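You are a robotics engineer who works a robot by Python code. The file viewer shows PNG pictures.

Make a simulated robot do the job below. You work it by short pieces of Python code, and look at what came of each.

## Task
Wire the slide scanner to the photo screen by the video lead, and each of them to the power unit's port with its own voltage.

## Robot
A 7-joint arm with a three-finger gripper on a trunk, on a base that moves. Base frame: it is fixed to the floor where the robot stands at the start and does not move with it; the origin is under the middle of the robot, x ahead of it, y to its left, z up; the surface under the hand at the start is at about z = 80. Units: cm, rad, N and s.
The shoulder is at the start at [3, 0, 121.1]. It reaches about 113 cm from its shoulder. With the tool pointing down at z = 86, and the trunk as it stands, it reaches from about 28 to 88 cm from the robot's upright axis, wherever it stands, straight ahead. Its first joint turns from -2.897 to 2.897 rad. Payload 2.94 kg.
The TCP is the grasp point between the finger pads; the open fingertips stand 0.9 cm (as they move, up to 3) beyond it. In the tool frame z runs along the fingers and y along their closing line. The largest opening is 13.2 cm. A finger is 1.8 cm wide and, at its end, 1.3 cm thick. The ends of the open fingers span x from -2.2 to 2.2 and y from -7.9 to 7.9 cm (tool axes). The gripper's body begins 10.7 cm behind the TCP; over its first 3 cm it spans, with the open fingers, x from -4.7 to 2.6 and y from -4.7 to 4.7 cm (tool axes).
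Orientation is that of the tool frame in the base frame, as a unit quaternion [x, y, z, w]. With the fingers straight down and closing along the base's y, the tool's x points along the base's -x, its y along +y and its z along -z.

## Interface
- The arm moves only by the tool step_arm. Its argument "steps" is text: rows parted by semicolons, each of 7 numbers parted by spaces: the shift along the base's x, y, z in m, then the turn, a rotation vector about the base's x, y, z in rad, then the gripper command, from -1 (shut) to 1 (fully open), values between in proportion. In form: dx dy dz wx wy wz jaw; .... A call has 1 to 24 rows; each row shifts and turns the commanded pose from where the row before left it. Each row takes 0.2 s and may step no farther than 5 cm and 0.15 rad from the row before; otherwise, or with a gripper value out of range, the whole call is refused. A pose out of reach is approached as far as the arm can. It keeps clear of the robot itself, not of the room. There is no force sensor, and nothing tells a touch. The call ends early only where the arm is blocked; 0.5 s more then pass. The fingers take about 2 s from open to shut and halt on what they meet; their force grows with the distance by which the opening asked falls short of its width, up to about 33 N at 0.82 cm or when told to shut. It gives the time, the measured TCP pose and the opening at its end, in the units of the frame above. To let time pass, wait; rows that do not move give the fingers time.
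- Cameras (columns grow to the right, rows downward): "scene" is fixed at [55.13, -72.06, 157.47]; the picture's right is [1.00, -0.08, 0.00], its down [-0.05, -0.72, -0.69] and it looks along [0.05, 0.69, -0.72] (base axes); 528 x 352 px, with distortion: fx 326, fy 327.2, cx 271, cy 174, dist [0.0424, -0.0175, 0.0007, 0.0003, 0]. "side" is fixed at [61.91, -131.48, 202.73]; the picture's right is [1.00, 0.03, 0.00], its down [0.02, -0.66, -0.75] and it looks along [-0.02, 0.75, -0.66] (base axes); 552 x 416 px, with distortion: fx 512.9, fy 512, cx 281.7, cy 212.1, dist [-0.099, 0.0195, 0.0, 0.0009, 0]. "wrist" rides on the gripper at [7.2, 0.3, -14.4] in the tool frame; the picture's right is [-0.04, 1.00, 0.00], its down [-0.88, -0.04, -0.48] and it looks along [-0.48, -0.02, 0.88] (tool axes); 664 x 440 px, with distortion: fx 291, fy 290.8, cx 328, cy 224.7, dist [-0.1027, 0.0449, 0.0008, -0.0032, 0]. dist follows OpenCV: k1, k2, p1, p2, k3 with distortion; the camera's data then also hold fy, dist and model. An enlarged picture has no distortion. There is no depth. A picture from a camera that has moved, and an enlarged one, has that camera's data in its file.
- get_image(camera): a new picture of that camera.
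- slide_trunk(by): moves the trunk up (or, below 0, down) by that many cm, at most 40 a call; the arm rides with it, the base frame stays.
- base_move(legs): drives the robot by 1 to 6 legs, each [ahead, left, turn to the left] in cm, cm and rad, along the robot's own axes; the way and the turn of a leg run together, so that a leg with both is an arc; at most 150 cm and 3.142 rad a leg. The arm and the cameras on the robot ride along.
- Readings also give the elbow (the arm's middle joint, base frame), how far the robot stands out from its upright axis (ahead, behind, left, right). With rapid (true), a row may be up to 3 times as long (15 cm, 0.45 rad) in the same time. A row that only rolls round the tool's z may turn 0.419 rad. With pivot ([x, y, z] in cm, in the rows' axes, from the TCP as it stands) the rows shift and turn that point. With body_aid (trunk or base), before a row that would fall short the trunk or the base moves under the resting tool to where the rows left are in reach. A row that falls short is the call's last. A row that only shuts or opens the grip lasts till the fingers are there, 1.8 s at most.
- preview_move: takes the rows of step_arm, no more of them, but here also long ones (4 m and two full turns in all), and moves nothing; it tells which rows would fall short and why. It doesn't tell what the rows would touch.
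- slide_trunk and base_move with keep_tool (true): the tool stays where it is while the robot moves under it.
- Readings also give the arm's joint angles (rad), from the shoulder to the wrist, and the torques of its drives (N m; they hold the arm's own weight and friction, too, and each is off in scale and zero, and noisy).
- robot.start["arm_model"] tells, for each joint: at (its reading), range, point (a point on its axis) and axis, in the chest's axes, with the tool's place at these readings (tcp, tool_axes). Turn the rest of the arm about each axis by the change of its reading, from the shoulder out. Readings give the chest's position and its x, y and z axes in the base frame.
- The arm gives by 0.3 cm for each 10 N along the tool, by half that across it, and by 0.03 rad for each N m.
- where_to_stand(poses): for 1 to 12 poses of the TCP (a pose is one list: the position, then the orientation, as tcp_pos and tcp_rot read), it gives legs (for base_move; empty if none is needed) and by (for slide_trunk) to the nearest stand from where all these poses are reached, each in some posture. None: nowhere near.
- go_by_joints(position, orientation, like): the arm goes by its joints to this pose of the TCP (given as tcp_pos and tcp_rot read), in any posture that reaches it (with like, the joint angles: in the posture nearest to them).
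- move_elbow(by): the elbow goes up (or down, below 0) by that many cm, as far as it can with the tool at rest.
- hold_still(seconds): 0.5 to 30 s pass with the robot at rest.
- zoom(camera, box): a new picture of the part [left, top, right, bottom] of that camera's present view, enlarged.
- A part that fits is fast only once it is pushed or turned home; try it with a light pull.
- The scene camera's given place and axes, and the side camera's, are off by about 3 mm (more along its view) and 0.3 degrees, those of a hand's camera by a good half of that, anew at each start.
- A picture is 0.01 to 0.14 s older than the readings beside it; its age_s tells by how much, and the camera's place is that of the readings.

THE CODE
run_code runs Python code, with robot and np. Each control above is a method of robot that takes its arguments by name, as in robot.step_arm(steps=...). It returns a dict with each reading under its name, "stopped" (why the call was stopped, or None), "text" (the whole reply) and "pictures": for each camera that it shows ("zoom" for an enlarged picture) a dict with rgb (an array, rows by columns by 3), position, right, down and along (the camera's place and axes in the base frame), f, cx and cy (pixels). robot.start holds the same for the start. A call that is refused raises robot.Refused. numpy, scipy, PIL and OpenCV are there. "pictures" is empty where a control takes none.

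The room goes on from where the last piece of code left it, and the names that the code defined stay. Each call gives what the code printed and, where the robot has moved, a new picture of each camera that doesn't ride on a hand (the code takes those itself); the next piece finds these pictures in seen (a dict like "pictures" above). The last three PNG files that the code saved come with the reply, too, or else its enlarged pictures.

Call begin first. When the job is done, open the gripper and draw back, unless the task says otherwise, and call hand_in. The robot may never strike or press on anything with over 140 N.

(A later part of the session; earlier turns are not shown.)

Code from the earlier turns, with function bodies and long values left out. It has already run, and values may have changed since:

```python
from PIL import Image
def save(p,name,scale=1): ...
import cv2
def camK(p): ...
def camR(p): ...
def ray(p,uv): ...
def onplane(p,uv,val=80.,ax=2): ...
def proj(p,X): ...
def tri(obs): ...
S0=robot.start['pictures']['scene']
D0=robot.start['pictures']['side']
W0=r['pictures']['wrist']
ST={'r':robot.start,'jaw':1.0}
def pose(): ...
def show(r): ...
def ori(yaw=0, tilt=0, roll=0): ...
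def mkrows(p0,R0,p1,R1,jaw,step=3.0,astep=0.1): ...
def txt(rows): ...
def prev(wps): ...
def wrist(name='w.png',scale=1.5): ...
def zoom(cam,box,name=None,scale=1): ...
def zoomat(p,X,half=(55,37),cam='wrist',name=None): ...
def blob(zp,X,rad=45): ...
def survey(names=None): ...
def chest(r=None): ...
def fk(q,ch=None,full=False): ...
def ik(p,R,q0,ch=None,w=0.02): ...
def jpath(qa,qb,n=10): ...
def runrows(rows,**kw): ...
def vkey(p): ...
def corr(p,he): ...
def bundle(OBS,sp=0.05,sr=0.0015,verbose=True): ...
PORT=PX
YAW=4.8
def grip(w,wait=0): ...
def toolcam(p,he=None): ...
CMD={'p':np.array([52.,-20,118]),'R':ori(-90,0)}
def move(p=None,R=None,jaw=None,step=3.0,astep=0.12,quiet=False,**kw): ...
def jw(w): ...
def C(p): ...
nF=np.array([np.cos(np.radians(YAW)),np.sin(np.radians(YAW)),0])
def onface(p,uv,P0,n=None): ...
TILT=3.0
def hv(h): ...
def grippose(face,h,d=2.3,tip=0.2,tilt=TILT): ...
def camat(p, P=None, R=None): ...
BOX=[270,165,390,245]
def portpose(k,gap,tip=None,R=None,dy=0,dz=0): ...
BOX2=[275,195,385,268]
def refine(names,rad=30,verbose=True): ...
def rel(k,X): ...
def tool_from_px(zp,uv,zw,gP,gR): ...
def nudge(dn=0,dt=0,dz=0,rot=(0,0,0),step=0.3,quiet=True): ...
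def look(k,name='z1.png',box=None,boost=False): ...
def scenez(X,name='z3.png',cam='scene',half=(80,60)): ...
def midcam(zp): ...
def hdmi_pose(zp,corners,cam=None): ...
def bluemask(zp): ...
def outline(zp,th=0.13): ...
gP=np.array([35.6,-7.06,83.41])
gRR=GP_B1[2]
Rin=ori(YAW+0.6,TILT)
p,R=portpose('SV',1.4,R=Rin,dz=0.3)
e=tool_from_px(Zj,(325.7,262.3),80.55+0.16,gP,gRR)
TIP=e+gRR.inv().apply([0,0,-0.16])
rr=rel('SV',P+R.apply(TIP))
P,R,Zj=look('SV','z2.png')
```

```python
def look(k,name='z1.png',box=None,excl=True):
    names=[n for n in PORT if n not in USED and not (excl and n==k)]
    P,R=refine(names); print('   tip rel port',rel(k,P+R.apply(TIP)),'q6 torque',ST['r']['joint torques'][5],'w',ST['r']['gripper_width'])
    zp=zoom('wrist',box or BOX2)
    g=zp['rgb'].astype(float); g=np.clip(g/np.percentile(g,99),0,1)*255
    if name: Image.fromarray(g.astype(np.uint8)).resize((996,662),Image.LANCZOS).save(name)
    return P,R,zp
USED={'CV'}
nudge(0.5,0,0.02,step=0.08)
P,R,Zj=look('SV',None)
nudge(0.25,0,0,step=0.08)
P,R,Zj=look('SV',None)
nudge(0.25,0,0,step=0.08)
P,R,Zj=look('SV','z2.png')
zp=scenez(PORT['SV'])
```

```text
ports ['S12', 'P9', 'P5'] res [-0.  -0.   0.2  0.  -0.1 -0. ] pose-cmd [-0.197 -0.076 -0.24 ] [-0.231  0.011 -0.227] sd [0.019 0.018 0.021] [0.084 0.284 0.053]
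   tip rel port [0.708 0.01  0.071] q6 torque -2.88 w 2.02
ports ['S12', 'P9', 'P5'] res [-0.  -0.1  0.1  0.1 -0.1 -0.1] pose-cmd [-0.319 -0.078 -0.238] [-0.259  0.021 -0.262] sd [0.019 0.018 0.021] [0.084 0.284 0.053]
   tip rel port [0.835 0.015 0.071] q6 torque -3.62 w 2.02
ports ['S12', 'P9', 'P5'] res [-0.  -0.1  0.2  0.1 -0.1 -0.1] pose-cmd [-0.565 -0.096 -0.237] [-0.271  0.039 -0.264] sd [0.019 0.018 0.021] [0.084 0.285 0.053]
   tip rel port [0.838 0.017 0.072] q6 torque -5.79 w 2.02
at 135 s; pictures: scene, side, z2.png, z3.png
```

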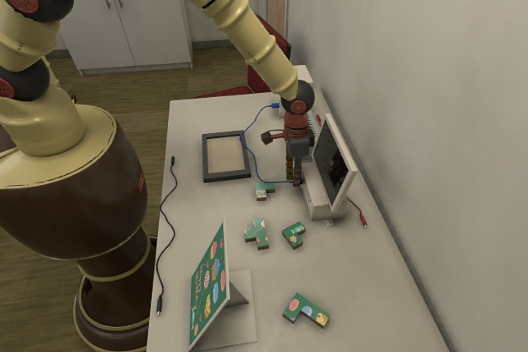

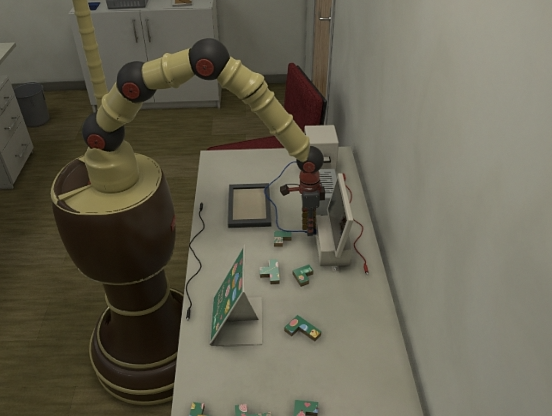

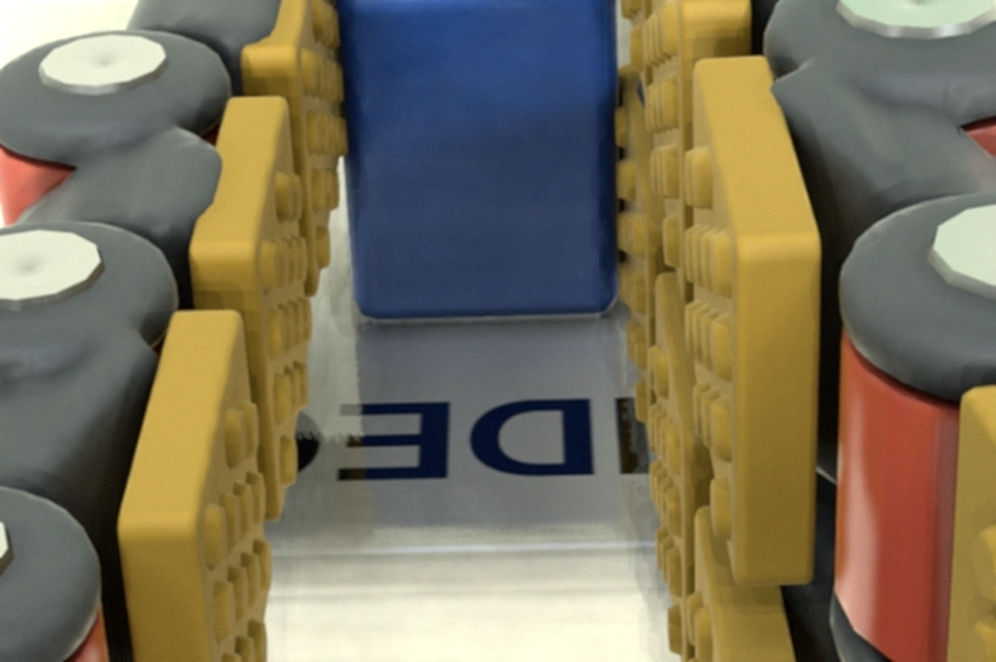

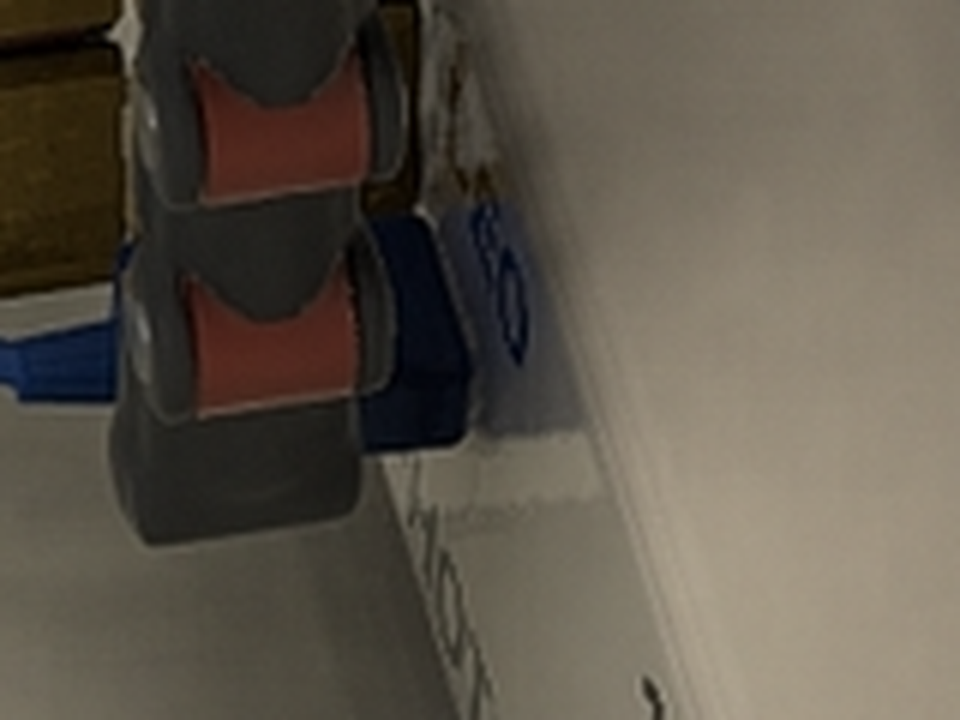

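```python
nudge(-0.95,0,0,step=0.15)
P,R,Zj=look('SV',None)
nudge(0.85,0,0,step=0.12)
P,R,Zj=look('SV',None)
nudge(-0.55,0,0,step=0.15)
P,R,Zj=look('SV',None)
grip(3.6,2)
nudge(-0.6,0,0,step=0.3)
move(CMD['p']+[0,0,5]-0.5*nF,step=1.5,quiet=True)
USED.add('SV')
zp=scenez(PORT['SV'])
move([55,-8,104],ori(0,0),step=2.5)
W=wrist()
```

```text
ports ['S12', 'P9', 'P5'] res [ 0.   0.  -0.1  0.1 -0.  -0. ] pose-cmd [ 0.379 -0.025 -0.244] [-0.162 -0.026 -0.066] sd [0.019 0.018 0.021] [0.083 0.285 0.052]
   tip rel port [0.838 0.025 0.069] q6 torque 0.73 w 2.02
ports ['S12', 'P9', 'P5'] res [ 0.  -0.  -0.1  0.   0.  -0. ] pose-cmd [-0.463 -0.105 -0.237] [-0.028  0.049 -0.036] sd [0.019 0.018 0.021] [0.083 0.286 0.052]
   tip rel port [0.84  0.025 0.071] q6 torque -3.77 w 2.02
ports ['S12', 'P9', 'P5'] res [ 0.  -0.  -0.1  0.1  0.  -0.1] pose-cmd [ 0.082 -0.053 -0.243] [-0.109 -0.005 -0.086] sd [0.019 0.018 0.021] [0.083 0.284 0.052]
   tip rel port [0.839 0.023 0.069] q6 torque -1.31 w 2.02
width 3.58 pos [67.57, -5.58, 86.8]
t 144.6 at [ 55.06  -8.05 103.93] err [ 0.06 -0.05 -0.07] [ 0.   -0.23  0.23] w 3.58 q [0.154, 0.216, 0.351, 1.801, 0.002, 0.766, -0.159]
at 145 s; pictures: scene, side, z3.png, w.png
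```

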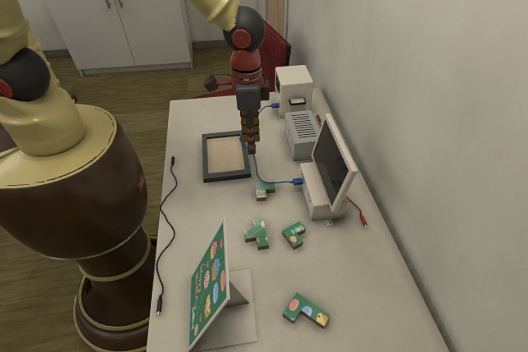

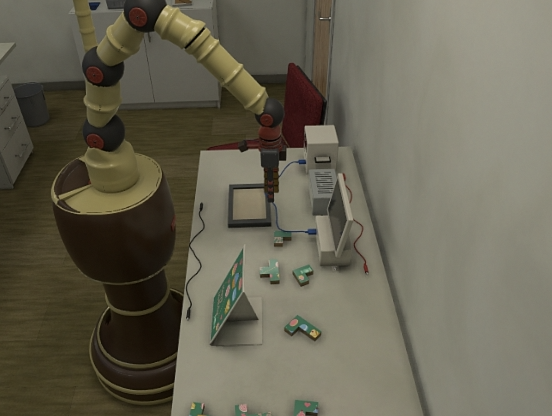

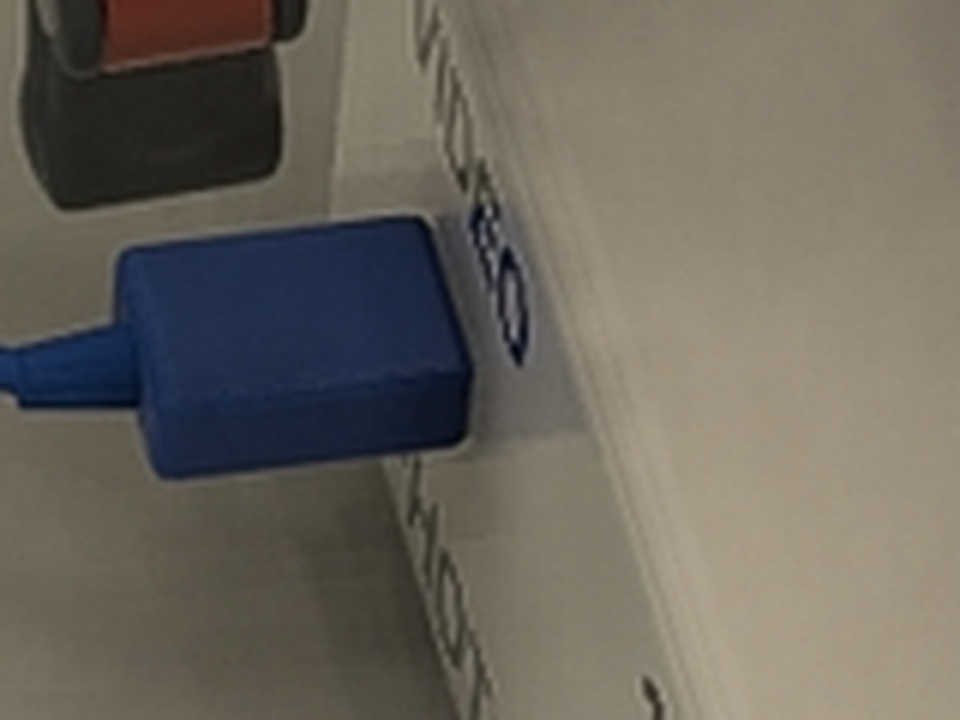

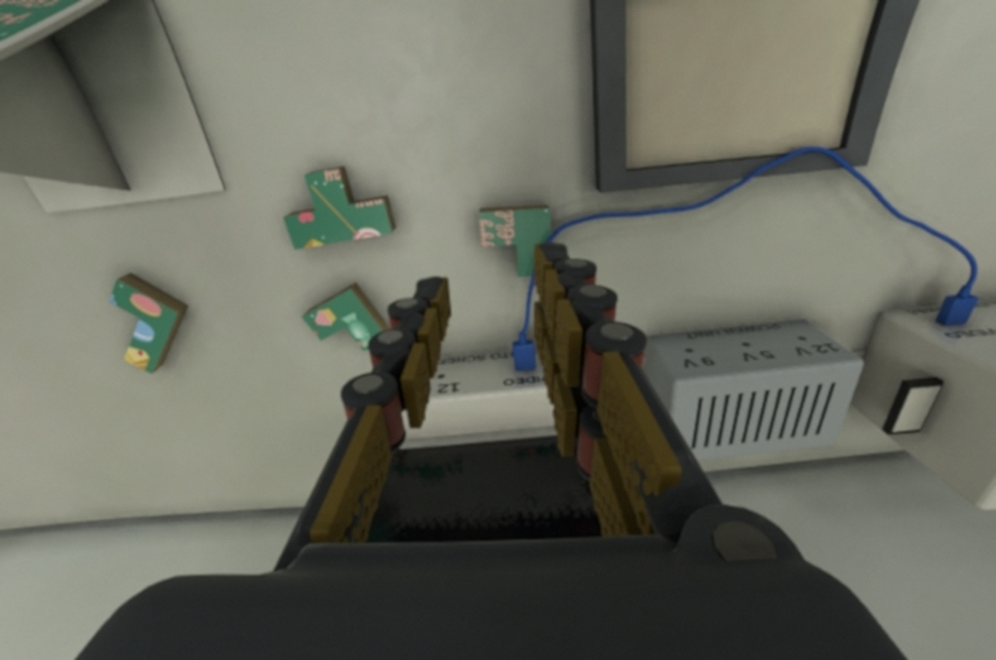

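```python
print('card top',tri([(S0,(225,219)),(D0,(245,246)),(W0,(170/1.5,282/1.5))]))
print('card foot',onplane(C(W0),(278/1.5,92/1.5),80.1),onplane(C(W0),(114/1.5,115/1.5),80.1))
move([38,-14,104],ori(-50,TILT),jaw=jw(3.2),quiet=True)
move([31.3,-34,102],ori(-87,TILT),quiet=True)
move([31.0,-36.5,91],ori(-87,TILT),step=2)
W=wrist(); Z=zoomat(W,[31.3,-38.5,80.6],name='z1.png')
```

```text
card top (array([ 48.818, -31.695, 102.522]), array([0.235, 0.315, 0.297]))
card foot [ 38.392 -32.556  80.1  ] [ 39.369 -49.277  80.1  ]
t 151.1 at [ 31.14 -36.55  90.86] err [ 0.14 -0.05 -0.14] [ 0.   -0.    0.08] w 3.2 q [0.901, 0.216, 0.56, 1.934, -0.079, 0.387, 0.688]
at 151 s; pictures: scene, side, w.png, z1.png
```

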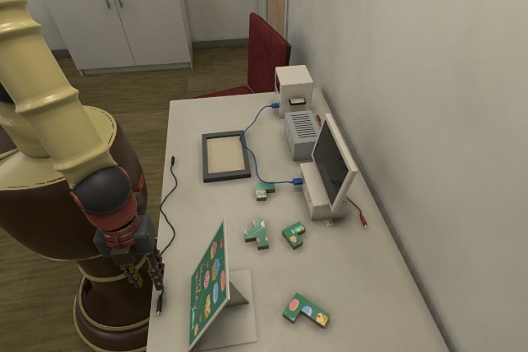

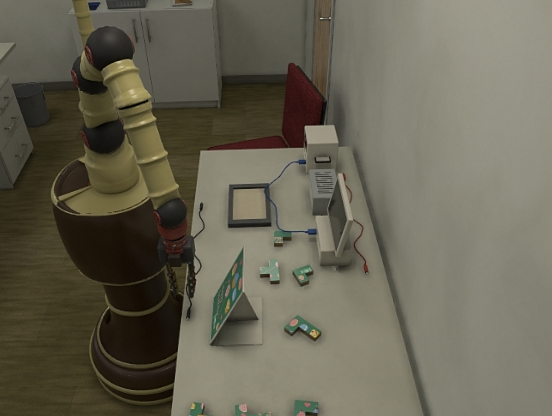

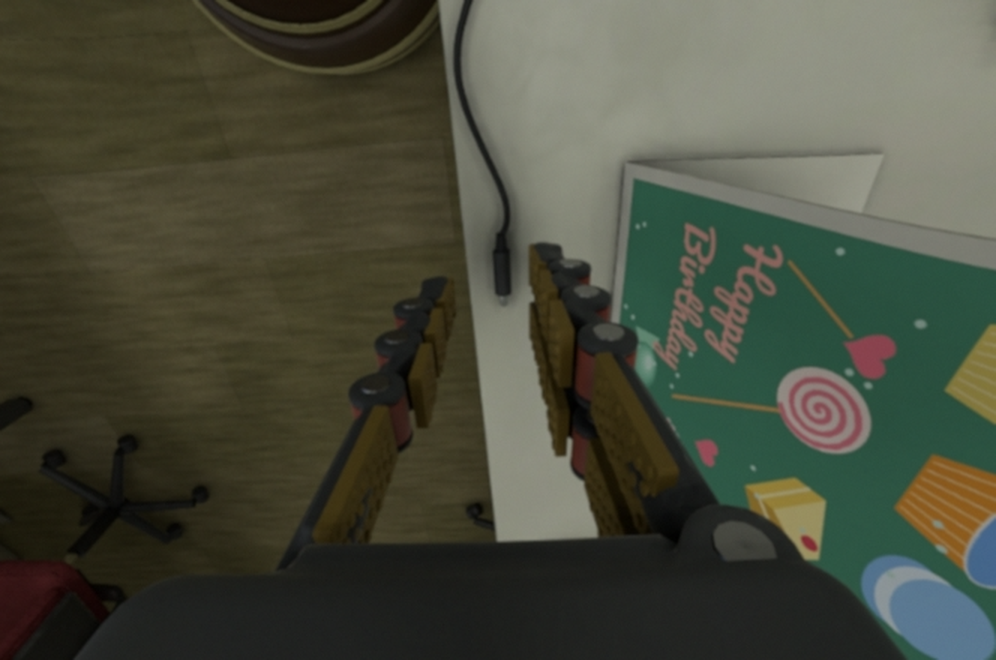

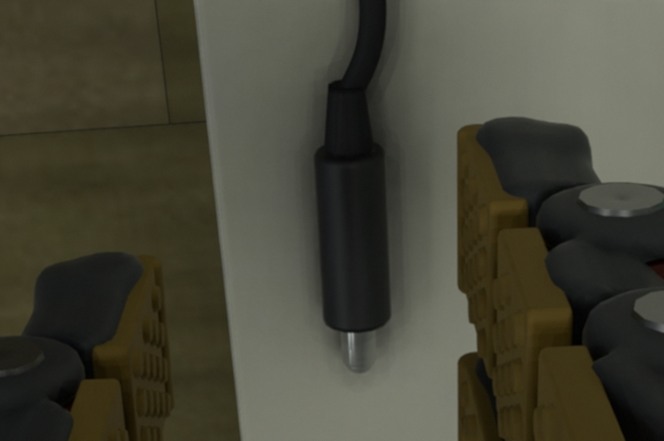

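```python
def barrel_pose(zp,corners,tip,cam=None,z=80.6):
    cam=cam or camat(zp)
    a=np.array([onplane(cam,uv,z) for uv in corners]); t=onplane(cam,tip,z)
    f=(a[2]+a[3])/2; b=(a[0]+a[1])/2; d=t-b; h=np.degrees(np.arctan2(d[1],d[0]))
    print('face',f,'len',np.linalg.norm(f-b),'w',np.linalg.norm(a[0]-a[1]),np.linalg.norm(a[2]-a[3]),'tip len',np.linalg.norm(t-f),'heading',h); return t-0.98*hv(h),h
f,h=barrel_pose(Z,[(315,155),(384,152),(391,316),(324,319)],(359,373)); print(f)
gp,gR=grippose(f,h,d=2.3)
move(gp+[0,0,1.5],gR,step=1.5); grip(2.4,1)
def descend(zs,tbox=(285,200,365,400)):
    last=None
    for dz in zs:
        move(gp+[0,0,dz],gR,step=0.4,quiet=True)
        zp=zoom('wrist',BOX); g=cv2.cvtColor(zp['rgb'],cv2.COLOR_RGB2GRAY).astype(np.float32); s=''
        if last is not None:
            t=last[tbox[1]:tbox[3],tbox[0]:tbox[2]]; m=cv2.matchTemplate(g,t,cv2.TM_CCOEFF_NORMED); _,_,_,l=cv2.minMaxLoc(m); s=(l[0]-tbox[0],l[1]-tbox[1])
        last=g; print(dz,'z',ST['r']['tcp_pos'][2],'shift',s,ST['r']['joint torques'][1:4])
    return zp
Z=descend([0.6,0.4,0.2,0.0]); save(Z,'z1.png')
```

```text
face [ 31.646 -40.11   80.6  ] len 2.719563704085708 w 1.0352488937745834 1.0610807304866758 tip len 0.9891077155837859 heading -86.51248295855865
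[ 31.633 -40.12   80.6  ]
t 153.4 at [ 31.74 -37.39  84.72] err [0.256 0.283 0.074] [0.16 0.18 0.16] w 3.2 q [0.901, 0.344, 0.614, 1.85, -0.105, 0.293, 0.705]
width 2.38 pos [31.73, -37.44, 84.67]
0.6 z 83.65 shift  [-22.41, -18.46, -5.75]
0.4 z 83.48 shift (10, 15) [-21.35, -18.42, -5.86]
0.2 z 83.17 shift (-6, 2) [-22.66, -18.34, -5.86]
0.0 z 83.02 shift (1, 10) [-21.4, -18.42, -5.87]
at 157 s; pictures: scene, side, z1.png
```

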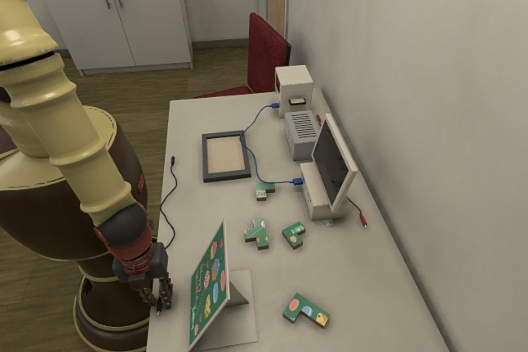

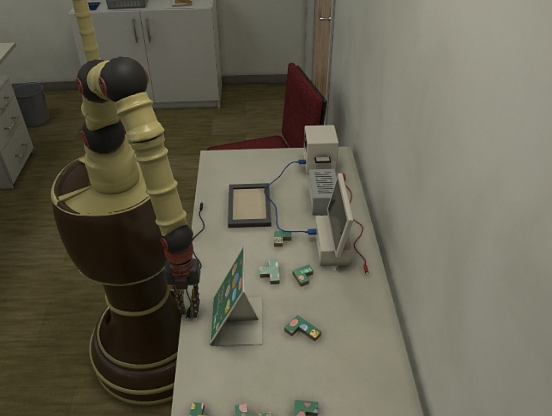

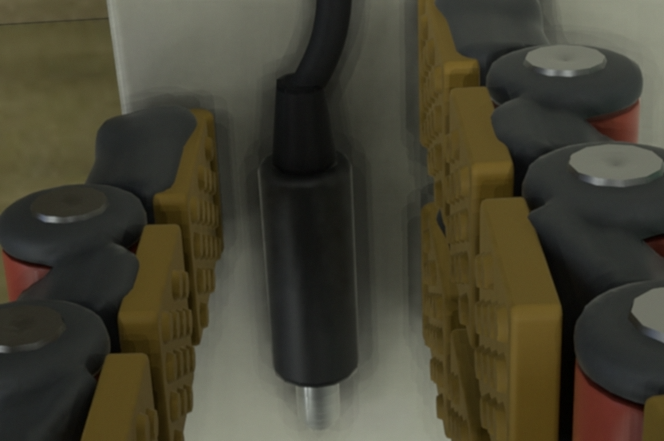

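```python
cam=camat(Z,CMD['p']+[0,0,83.03-CMD['p'][2]])
f,h2=barrel_pose(Z,[(259,172),(352,168),(358,371),(274,375)],(320,431),cam); print(f,(f-(gp+gR.apply([0,0,2.9])))@hv(h))
gp,gR=grippose(f,h2,d=2.28)
Z=descend([0.0,-0.12]); save(Z,'z1.png')
grip(0,2)
Zk=zoom('wrist',BOX,'z2.png'); GP=(pose(),CMD['p'].copy(),CMD['R'])
```

```text
face [ 31.392 -40.276  80.6  ] len 2.7854504930293875 w 1.0697043993602513 1.0437434826871015 tip len 0.8801496861701256 heading -86.42409983583056
[ 31.395 -40.176  80.6  ] 2.341048156748736
0.0 z 83.08 shift  [-20.75, -17.82, -5.76]
-0.12 z 83.06 shift (2, 0) [-19.62, -17.33, -5.88]
width 1.08 pos [31.44, -37.55, 82.93]
at 159 s; pictures: scene, side, z1.png, z2.png
```

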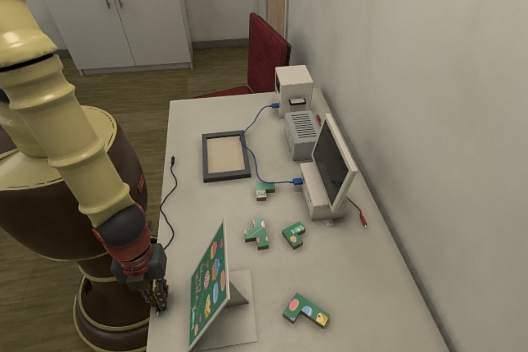

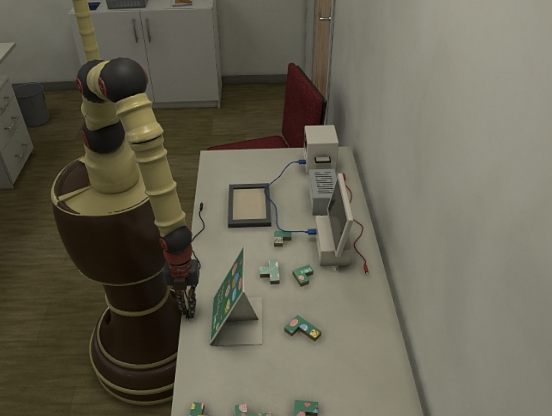

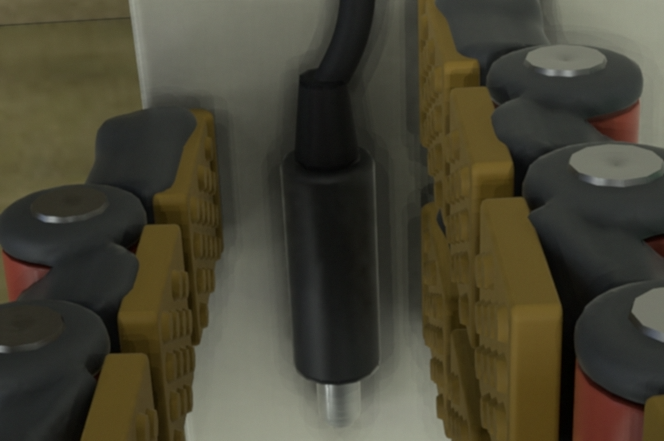

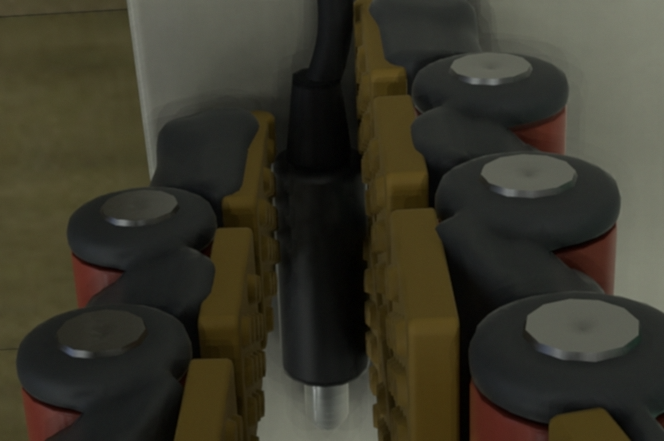

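```python
gP=np.array([GP[1][0],GP[1][1],83.03]); gRR=GP[2]
move(CMD['p']+[0.2,0.3,3],step=1)
Zk2=zoom('wrist',BOX,'z1.png')
move([33,-30,100],ori(-80,TILT),step=2)
move([38,-21,108],ori(-55,TILT),step=2)
move([50,-16,106],ori(-20,TILT),step=2)
move([61,-14.2,96],ori(YAW,TILT),step=2)
W=wrist(); Zk3=zoom('wrist',BOX,'z2.png')
```

```text
t 160.3 at [ 31.68 -37.37  85.91] err [ 0.236  0.079 -0.116] [-0.17  0.17  0.07] w 1.08 q [0.899, 0.318, 0.607, 1.862, -0.108, 0.311, 0.712]
t 163.1 at [ 33.19 -29.98  99.98] err [ 0.19  0.02 -0.02] [0.15 0.04 0.23] w 1.08 q [0.764, 0.009, 0.492, 2.047, -0.056, 0.555, 0.675]
t 165.7 at [ 38.12 -20.74 107.73] err [ 0.12  0.26 -0.27] [ 0.13  0.22 -0.08] w 1.08 q [0.524, -0.122, 0.405, 2.086, -0.031, 0.726, 0.459]
t 167.8 at [ 50.16 -15.71 105.79] err [ 0.16  0.29 -0.21] [-0.02  0.21  0.3 ] w 1.08 q [0.323, 0.077, 0.401, 1.88, -0.003, 0.73, 0.024]
t 169.9 at [ 61.05 -14.04  95.78] err [ 0.05  0.16 -0.22] [-0.13  0.01  0.13] w 1.08 q [0.244, 0.394, 0.426, 1.613, 0.024, 0.654, -0.351]
at 170 s; pictures: scene, side, z1.png, w.png, z2.png
```

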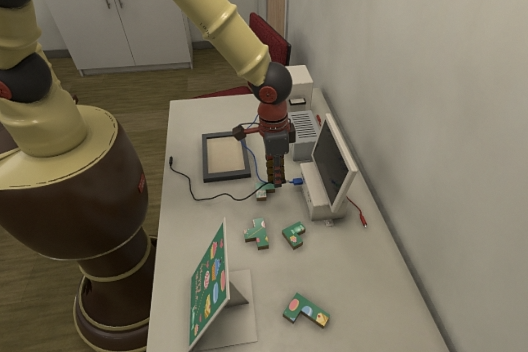

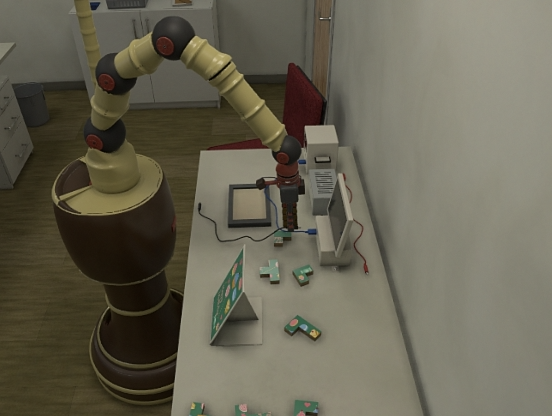

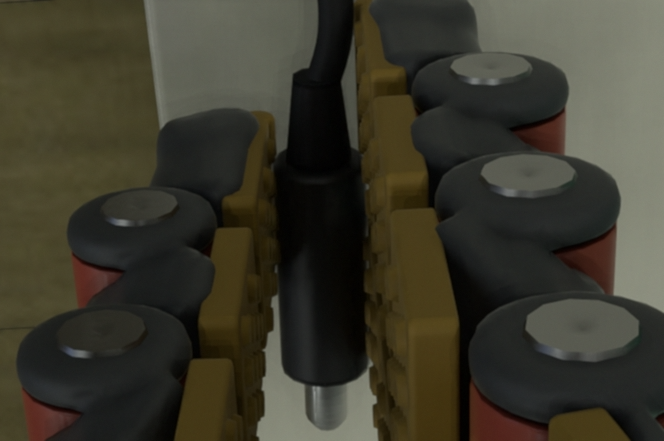

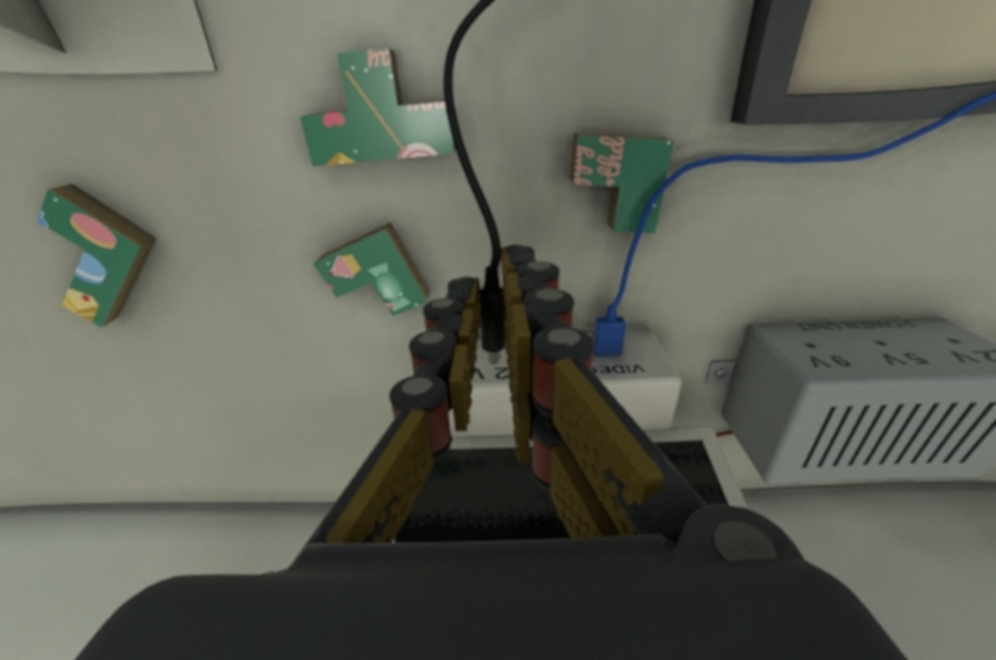

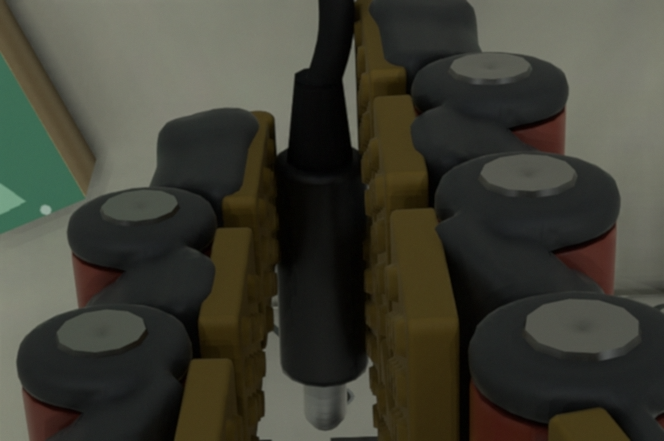

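```python
def barrel_tip(zp,c,rear):
    e=tool_from_px(zp,c,80.6,gP,gRR); b=tool_from_px(zp,rear,80.6,gP,gRR); d=(e-b)/np.linalg.norm(e-b)
    yaw=np.degrees(np.arcsin(d[1])); print('TIP',e+0.27*d,'yaw in hand',yaw); return e+0.27*d,yaw
TIP,yw=barrel_tip(Zk3,(325.3,409),(320,170))
Rin=ori(YAW-yw,TILT)
p,R=portpose('S12',2.8,R=Rin,dz=0.3); move(p+[0,0,3],R,step=1.5,quiet=True); move(p,R,step=1,quiet=True)
p,R=portpose('S12',1.4,R=Rin,dz=0.3); move(p,R,step=0.5)
P,R,Zj=look('S12',excl=False)
```

```text
TIP [-3.276 -0.164  2.605] yaw in hand -1.3725394541697717
t 173.5 at [ 65.8  -13.55  86.35] err [-0.016  0.281 -0.177] [-0.06  0.13  0.25] w 1.08 q [0.22, 0.616, 0.445, 1.443, 0.028, 0.586, -0.356]
ports ['S12', 'P9'] res [ 0.  0. -0. -0.] pose-cmd [ 0.033  0.236 -0.102] [-0.17  -0.018  0.172] sd [0.061 0.02  0.077] [0.187 0.282 0.146]
   tip rel port [-1.347  0.236  0.198] q6 torque -0.12 w 1.08
at 173 s; pictures: scene, side, z1.png
```

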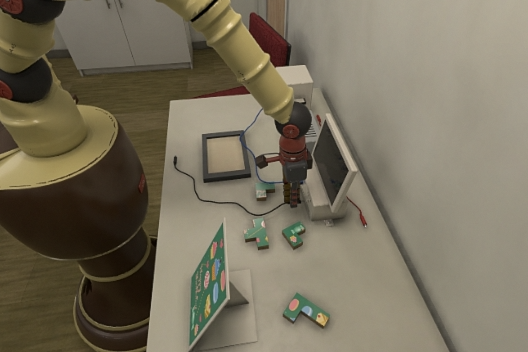

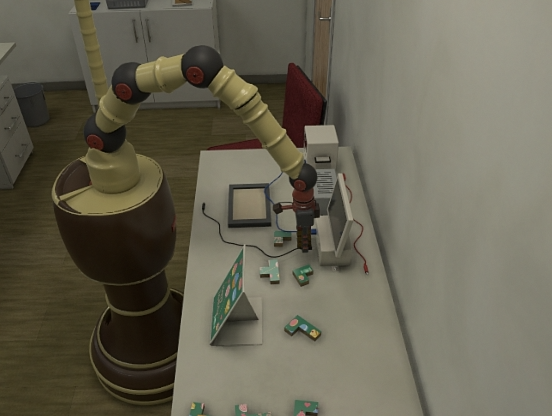

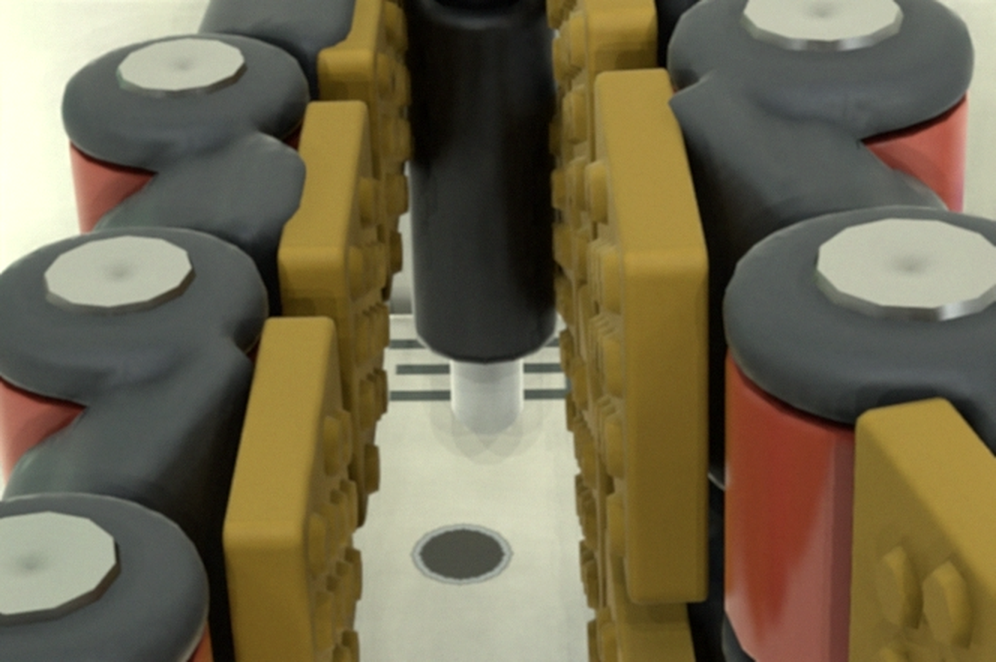

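```python
rr=rel('S12',P+R.apply(TIP))
nudge(-0.7-rr[0],0.01-rr[1],0.14-rr[2],step=0.2)
P,R,Zj=look('S12','z1.png',excl=False); rr=rel('S12',P+R.apply(TIP))
nudge(-0.05-rr[0],0.01-rr[1],0.14-rr[2],step=0.08)
P,R,Zj=look('S12','z2.png')
zp=scenez(PORT['S12'])
```

```text
ports ['S12', 'P9'] res [ 0.   0.1 -0.  -0. ] pose-cmd [ 0.143  0.075 -0.091] [-0.159 -0.027  0.147] sd [0.06  0.016 0.079] [0.188 0.284 0.139]
   tip rel port [-0.603 -0.161  0.152] q6 torque -0.09 w 1.08
ports ['P9'] res [-0. -0.] pose-cmd [0.067 0.153 0.008] [-0.044  0.01   0.059] sd [0.1   0.129 0.11 ] [0.235 0.286 0.231]
   tip rel port [-0.121  0.095  0.237] q6 torque 0.02 w 1.08
at 177 s; pictures: scene, side, z1.png, z2.png, z3.png
```

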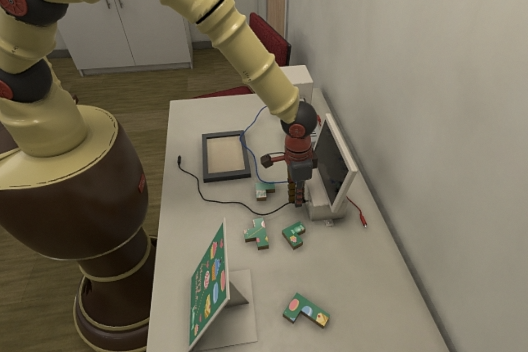

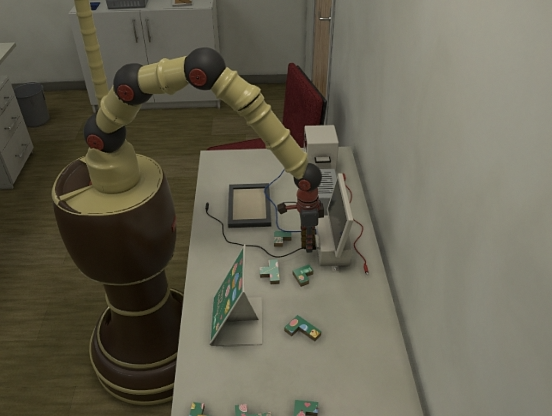

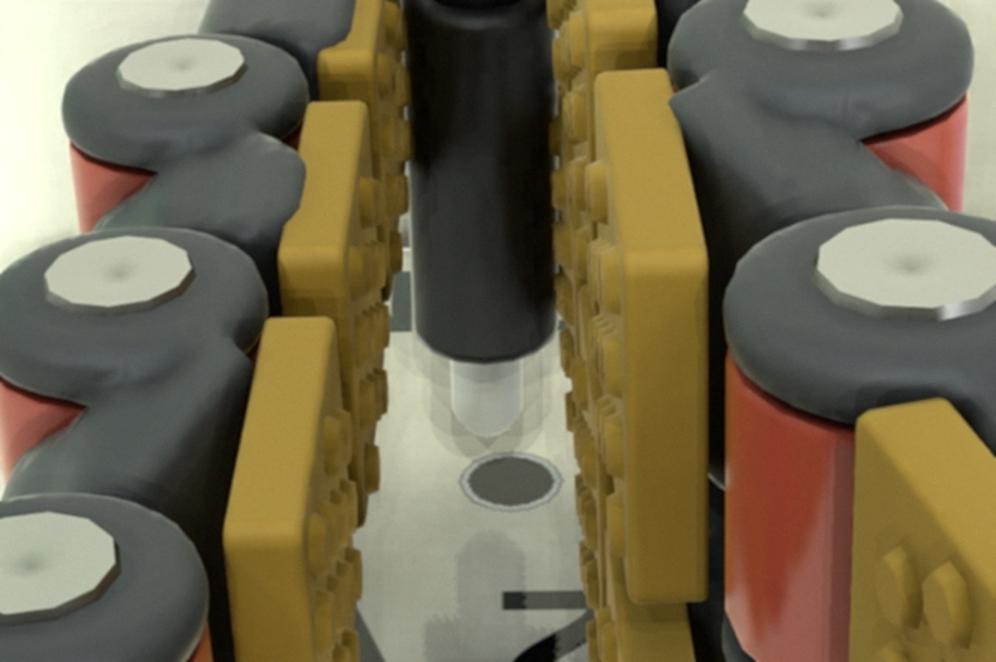

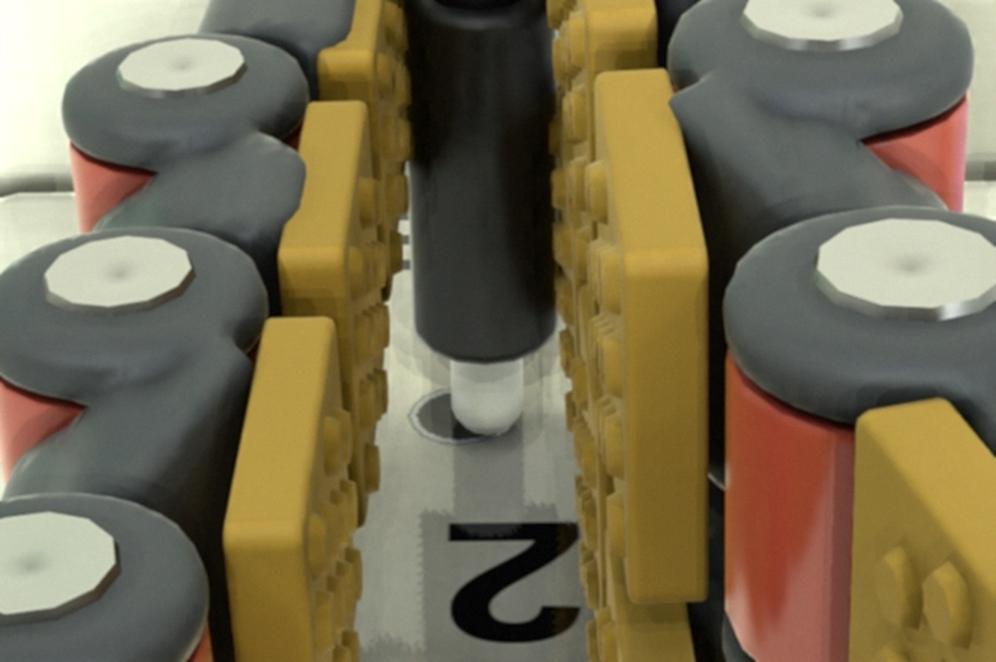

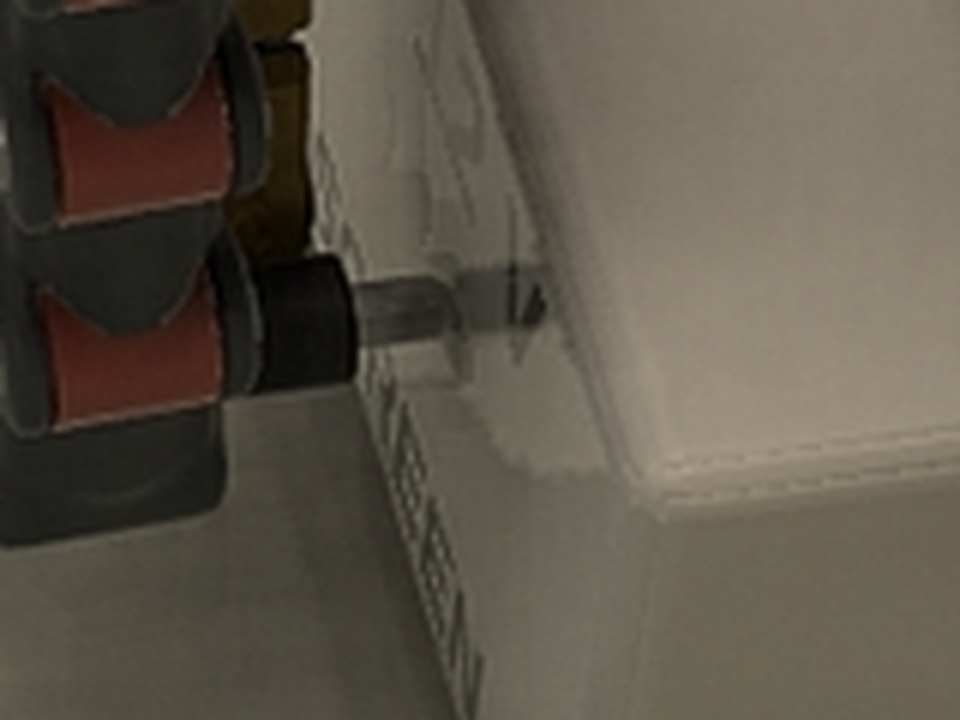

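```python
nudge(-0.3,0,0,step=0.1)
nudge(0,-0.06,-0.17,step=0.1)
P,R,Zj=look('S12','z1.png',excl=False)
r=robot.hold_still(seconds=1.0); ST['r']=r
P,R,Zj=look('S12','z2.png',excl=False)
```

```text
ports ['S12', 'P9'] res [ 0.  0. -0. -0.] pose-cmd [0.136 0.235 0.026] [-0.162 -0.021  0.157] sd [0.059 0.017 0.079] [0.191 0.284 0.139]
   tip rel port [-0.344  0.111  0.086] q6 torque -0.15 w 1.08
ports ['S12', 'P9'] res [ 0.  0. -0. -0.] pose-cmd [ 0.126  0.215 -0.004] [-0.198 -0.015  0.146] sd [0.059 0.017 0.08 ] [0.193 0.284 0.141]
   tip rel port [-0.356  0.09   0.056] q6 torque -0.01 w 1.08
at 179 s; pictures: scene, side, z1.png, z2.png
```

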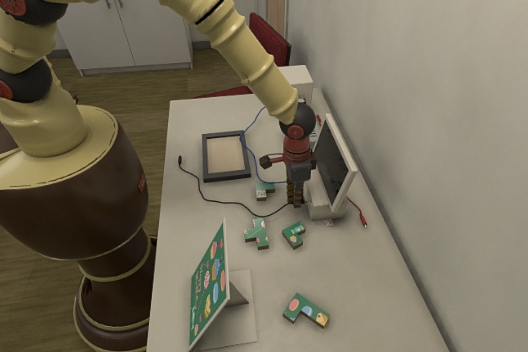

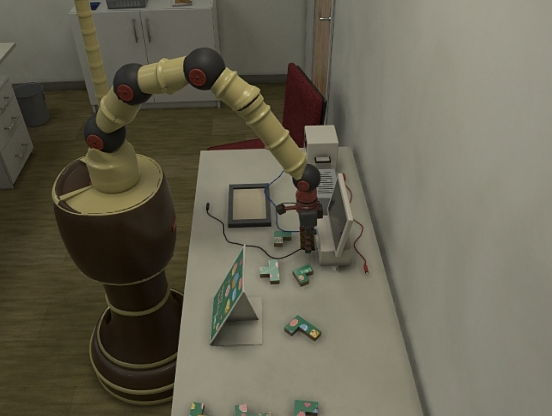

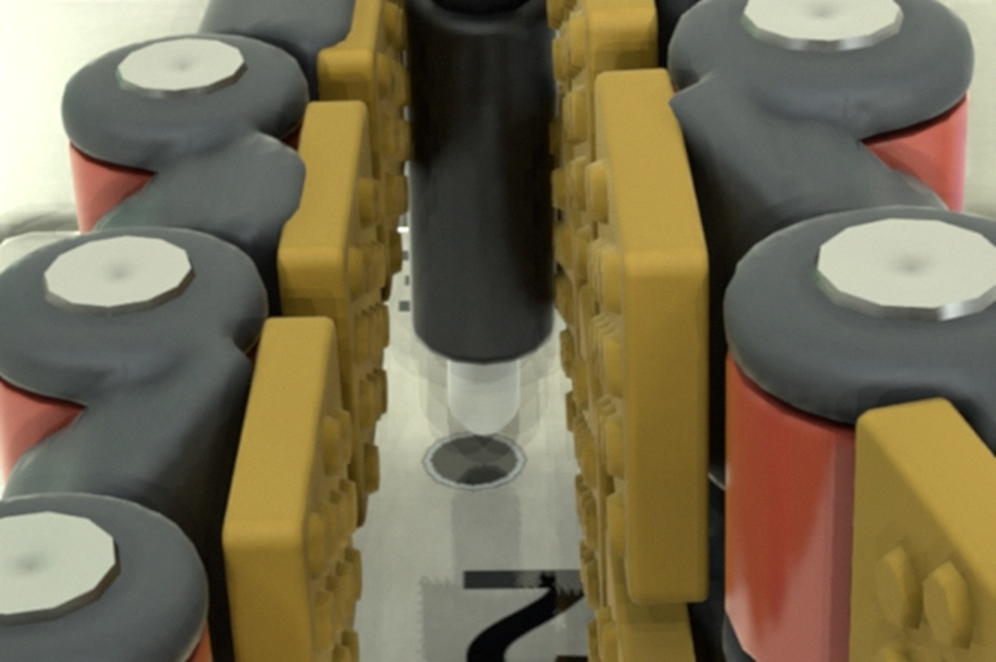

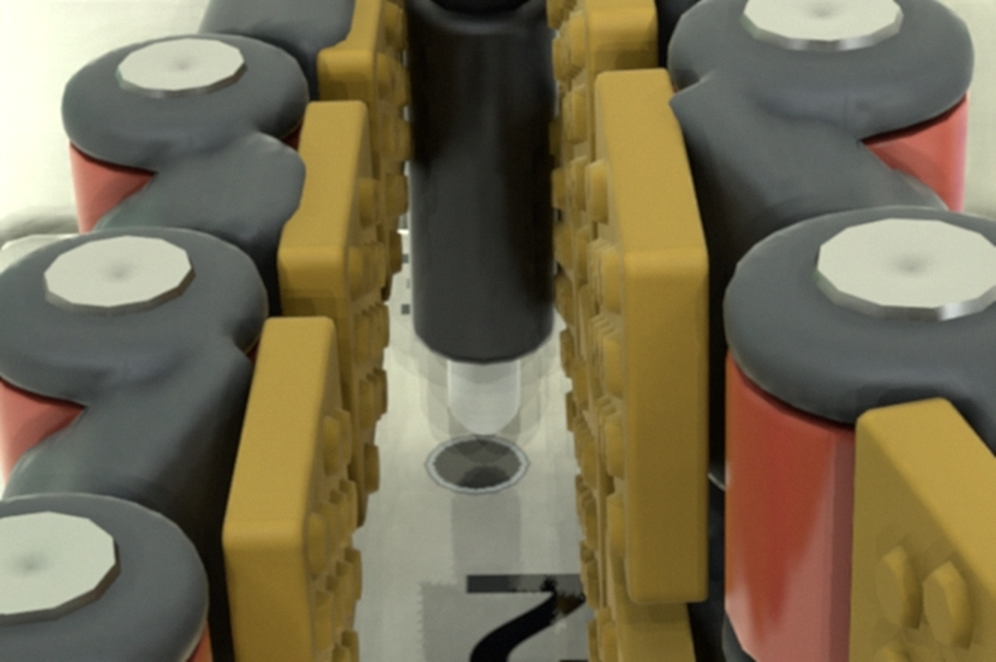

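```python
nudge(0.3,-0.03,0,step=0.06)
P,R,Zj=look('S12','z1.png')
nudge(0.35,0,0,step=0.06)
P,R,Zj=look('S12','z2.png')
zp=scenez(PORT['S12'])
```

```text
ports [] res [] pose-cmd [-0.022  0.102 -0.083] [0. 0. 0.] sd [0.15 0.15 0.15] [0.286 0.286 0.286]
   tip rel port [-0.213 -0.041 -0.024] q6 torque -0.11 w 1.08
ports [] res [] pose-cmd [-0.022  0.108 -0.068] [0. 0. 0.] sd [0.15 0.15 0.15] [0.286 0.286 0.286]
   tip rel port [ 0.138 -0.035 -0.009] q6 torque -1.43 w 1.08
at 182 s; pictures: scene, side, z1.png, z2.png, z3.png
```

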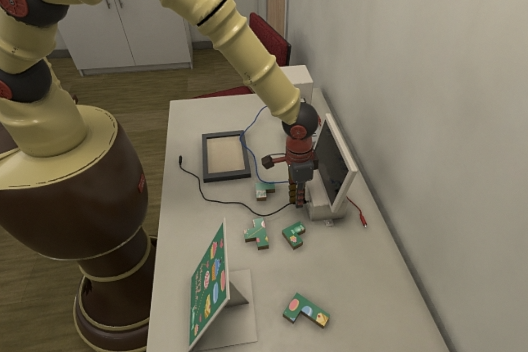

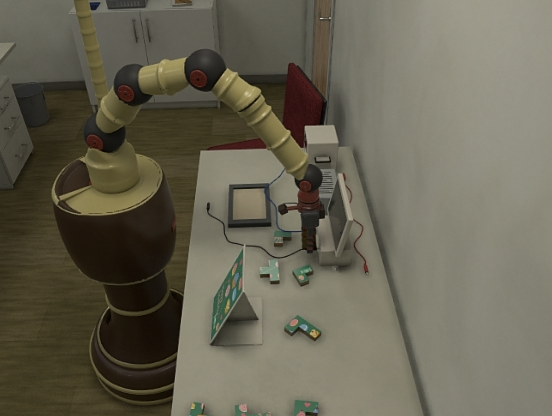

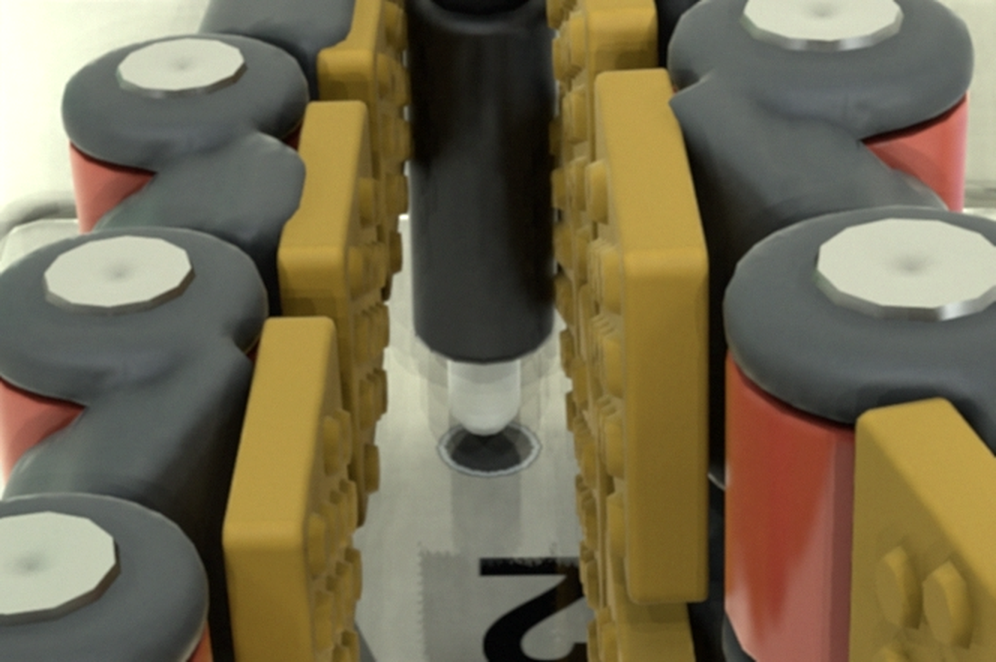

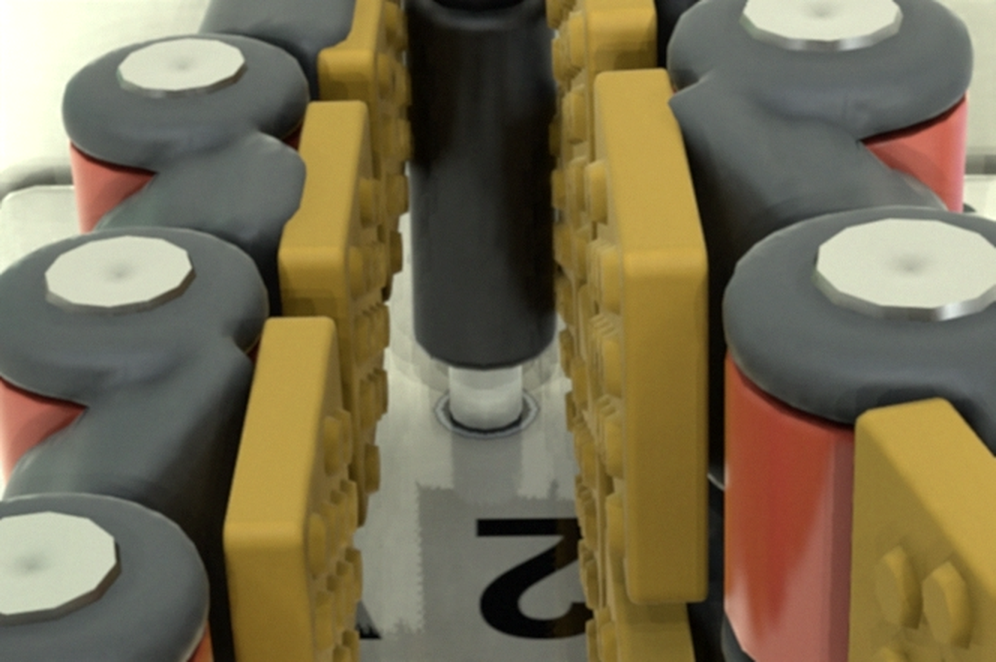

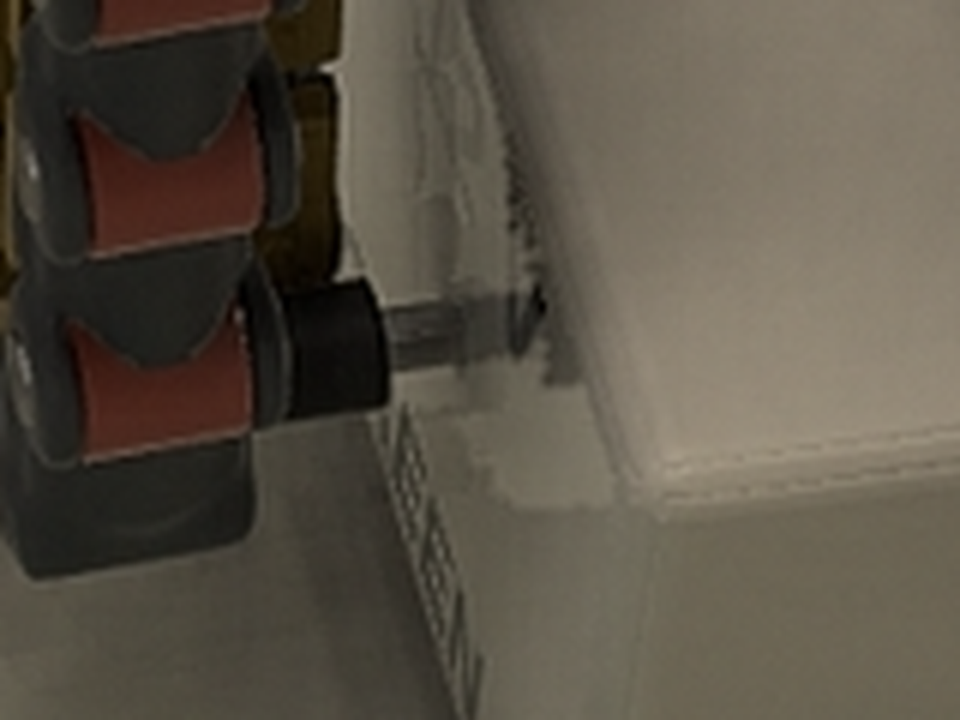

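```python
nudge(0.5,0,0.08,step=0.06)
P,R,Zj=look('S12','z1.png')
nudge(0.4,0,0,step=0.06)
P,R,Zj=look('S12','z2.png')
zp=scenez(PORT['S12'])
```

```text
ports [] res [] pose-cmd [-0.091  0.042 -0.098] [0. 0. 0.] sd [0.15 0.15 0.15] [0.286 0.286 0.286]
   tip rel port [ 0.563 -0.095  0.041] q6 torque -3.18 w 1.08
ports [] res [] pose-cmd [-0.13   0.125 -0.093] [0. 0. 0.] sd [0.15 0.15 0.15] [0.286 0.286 0.286]
   tip rel port [ 0.931 -0.009  0.046] q6 torque -3.14 w 1.08
at 186 s; pictures: scene, side, z1.png, z2.png, z3.png
```

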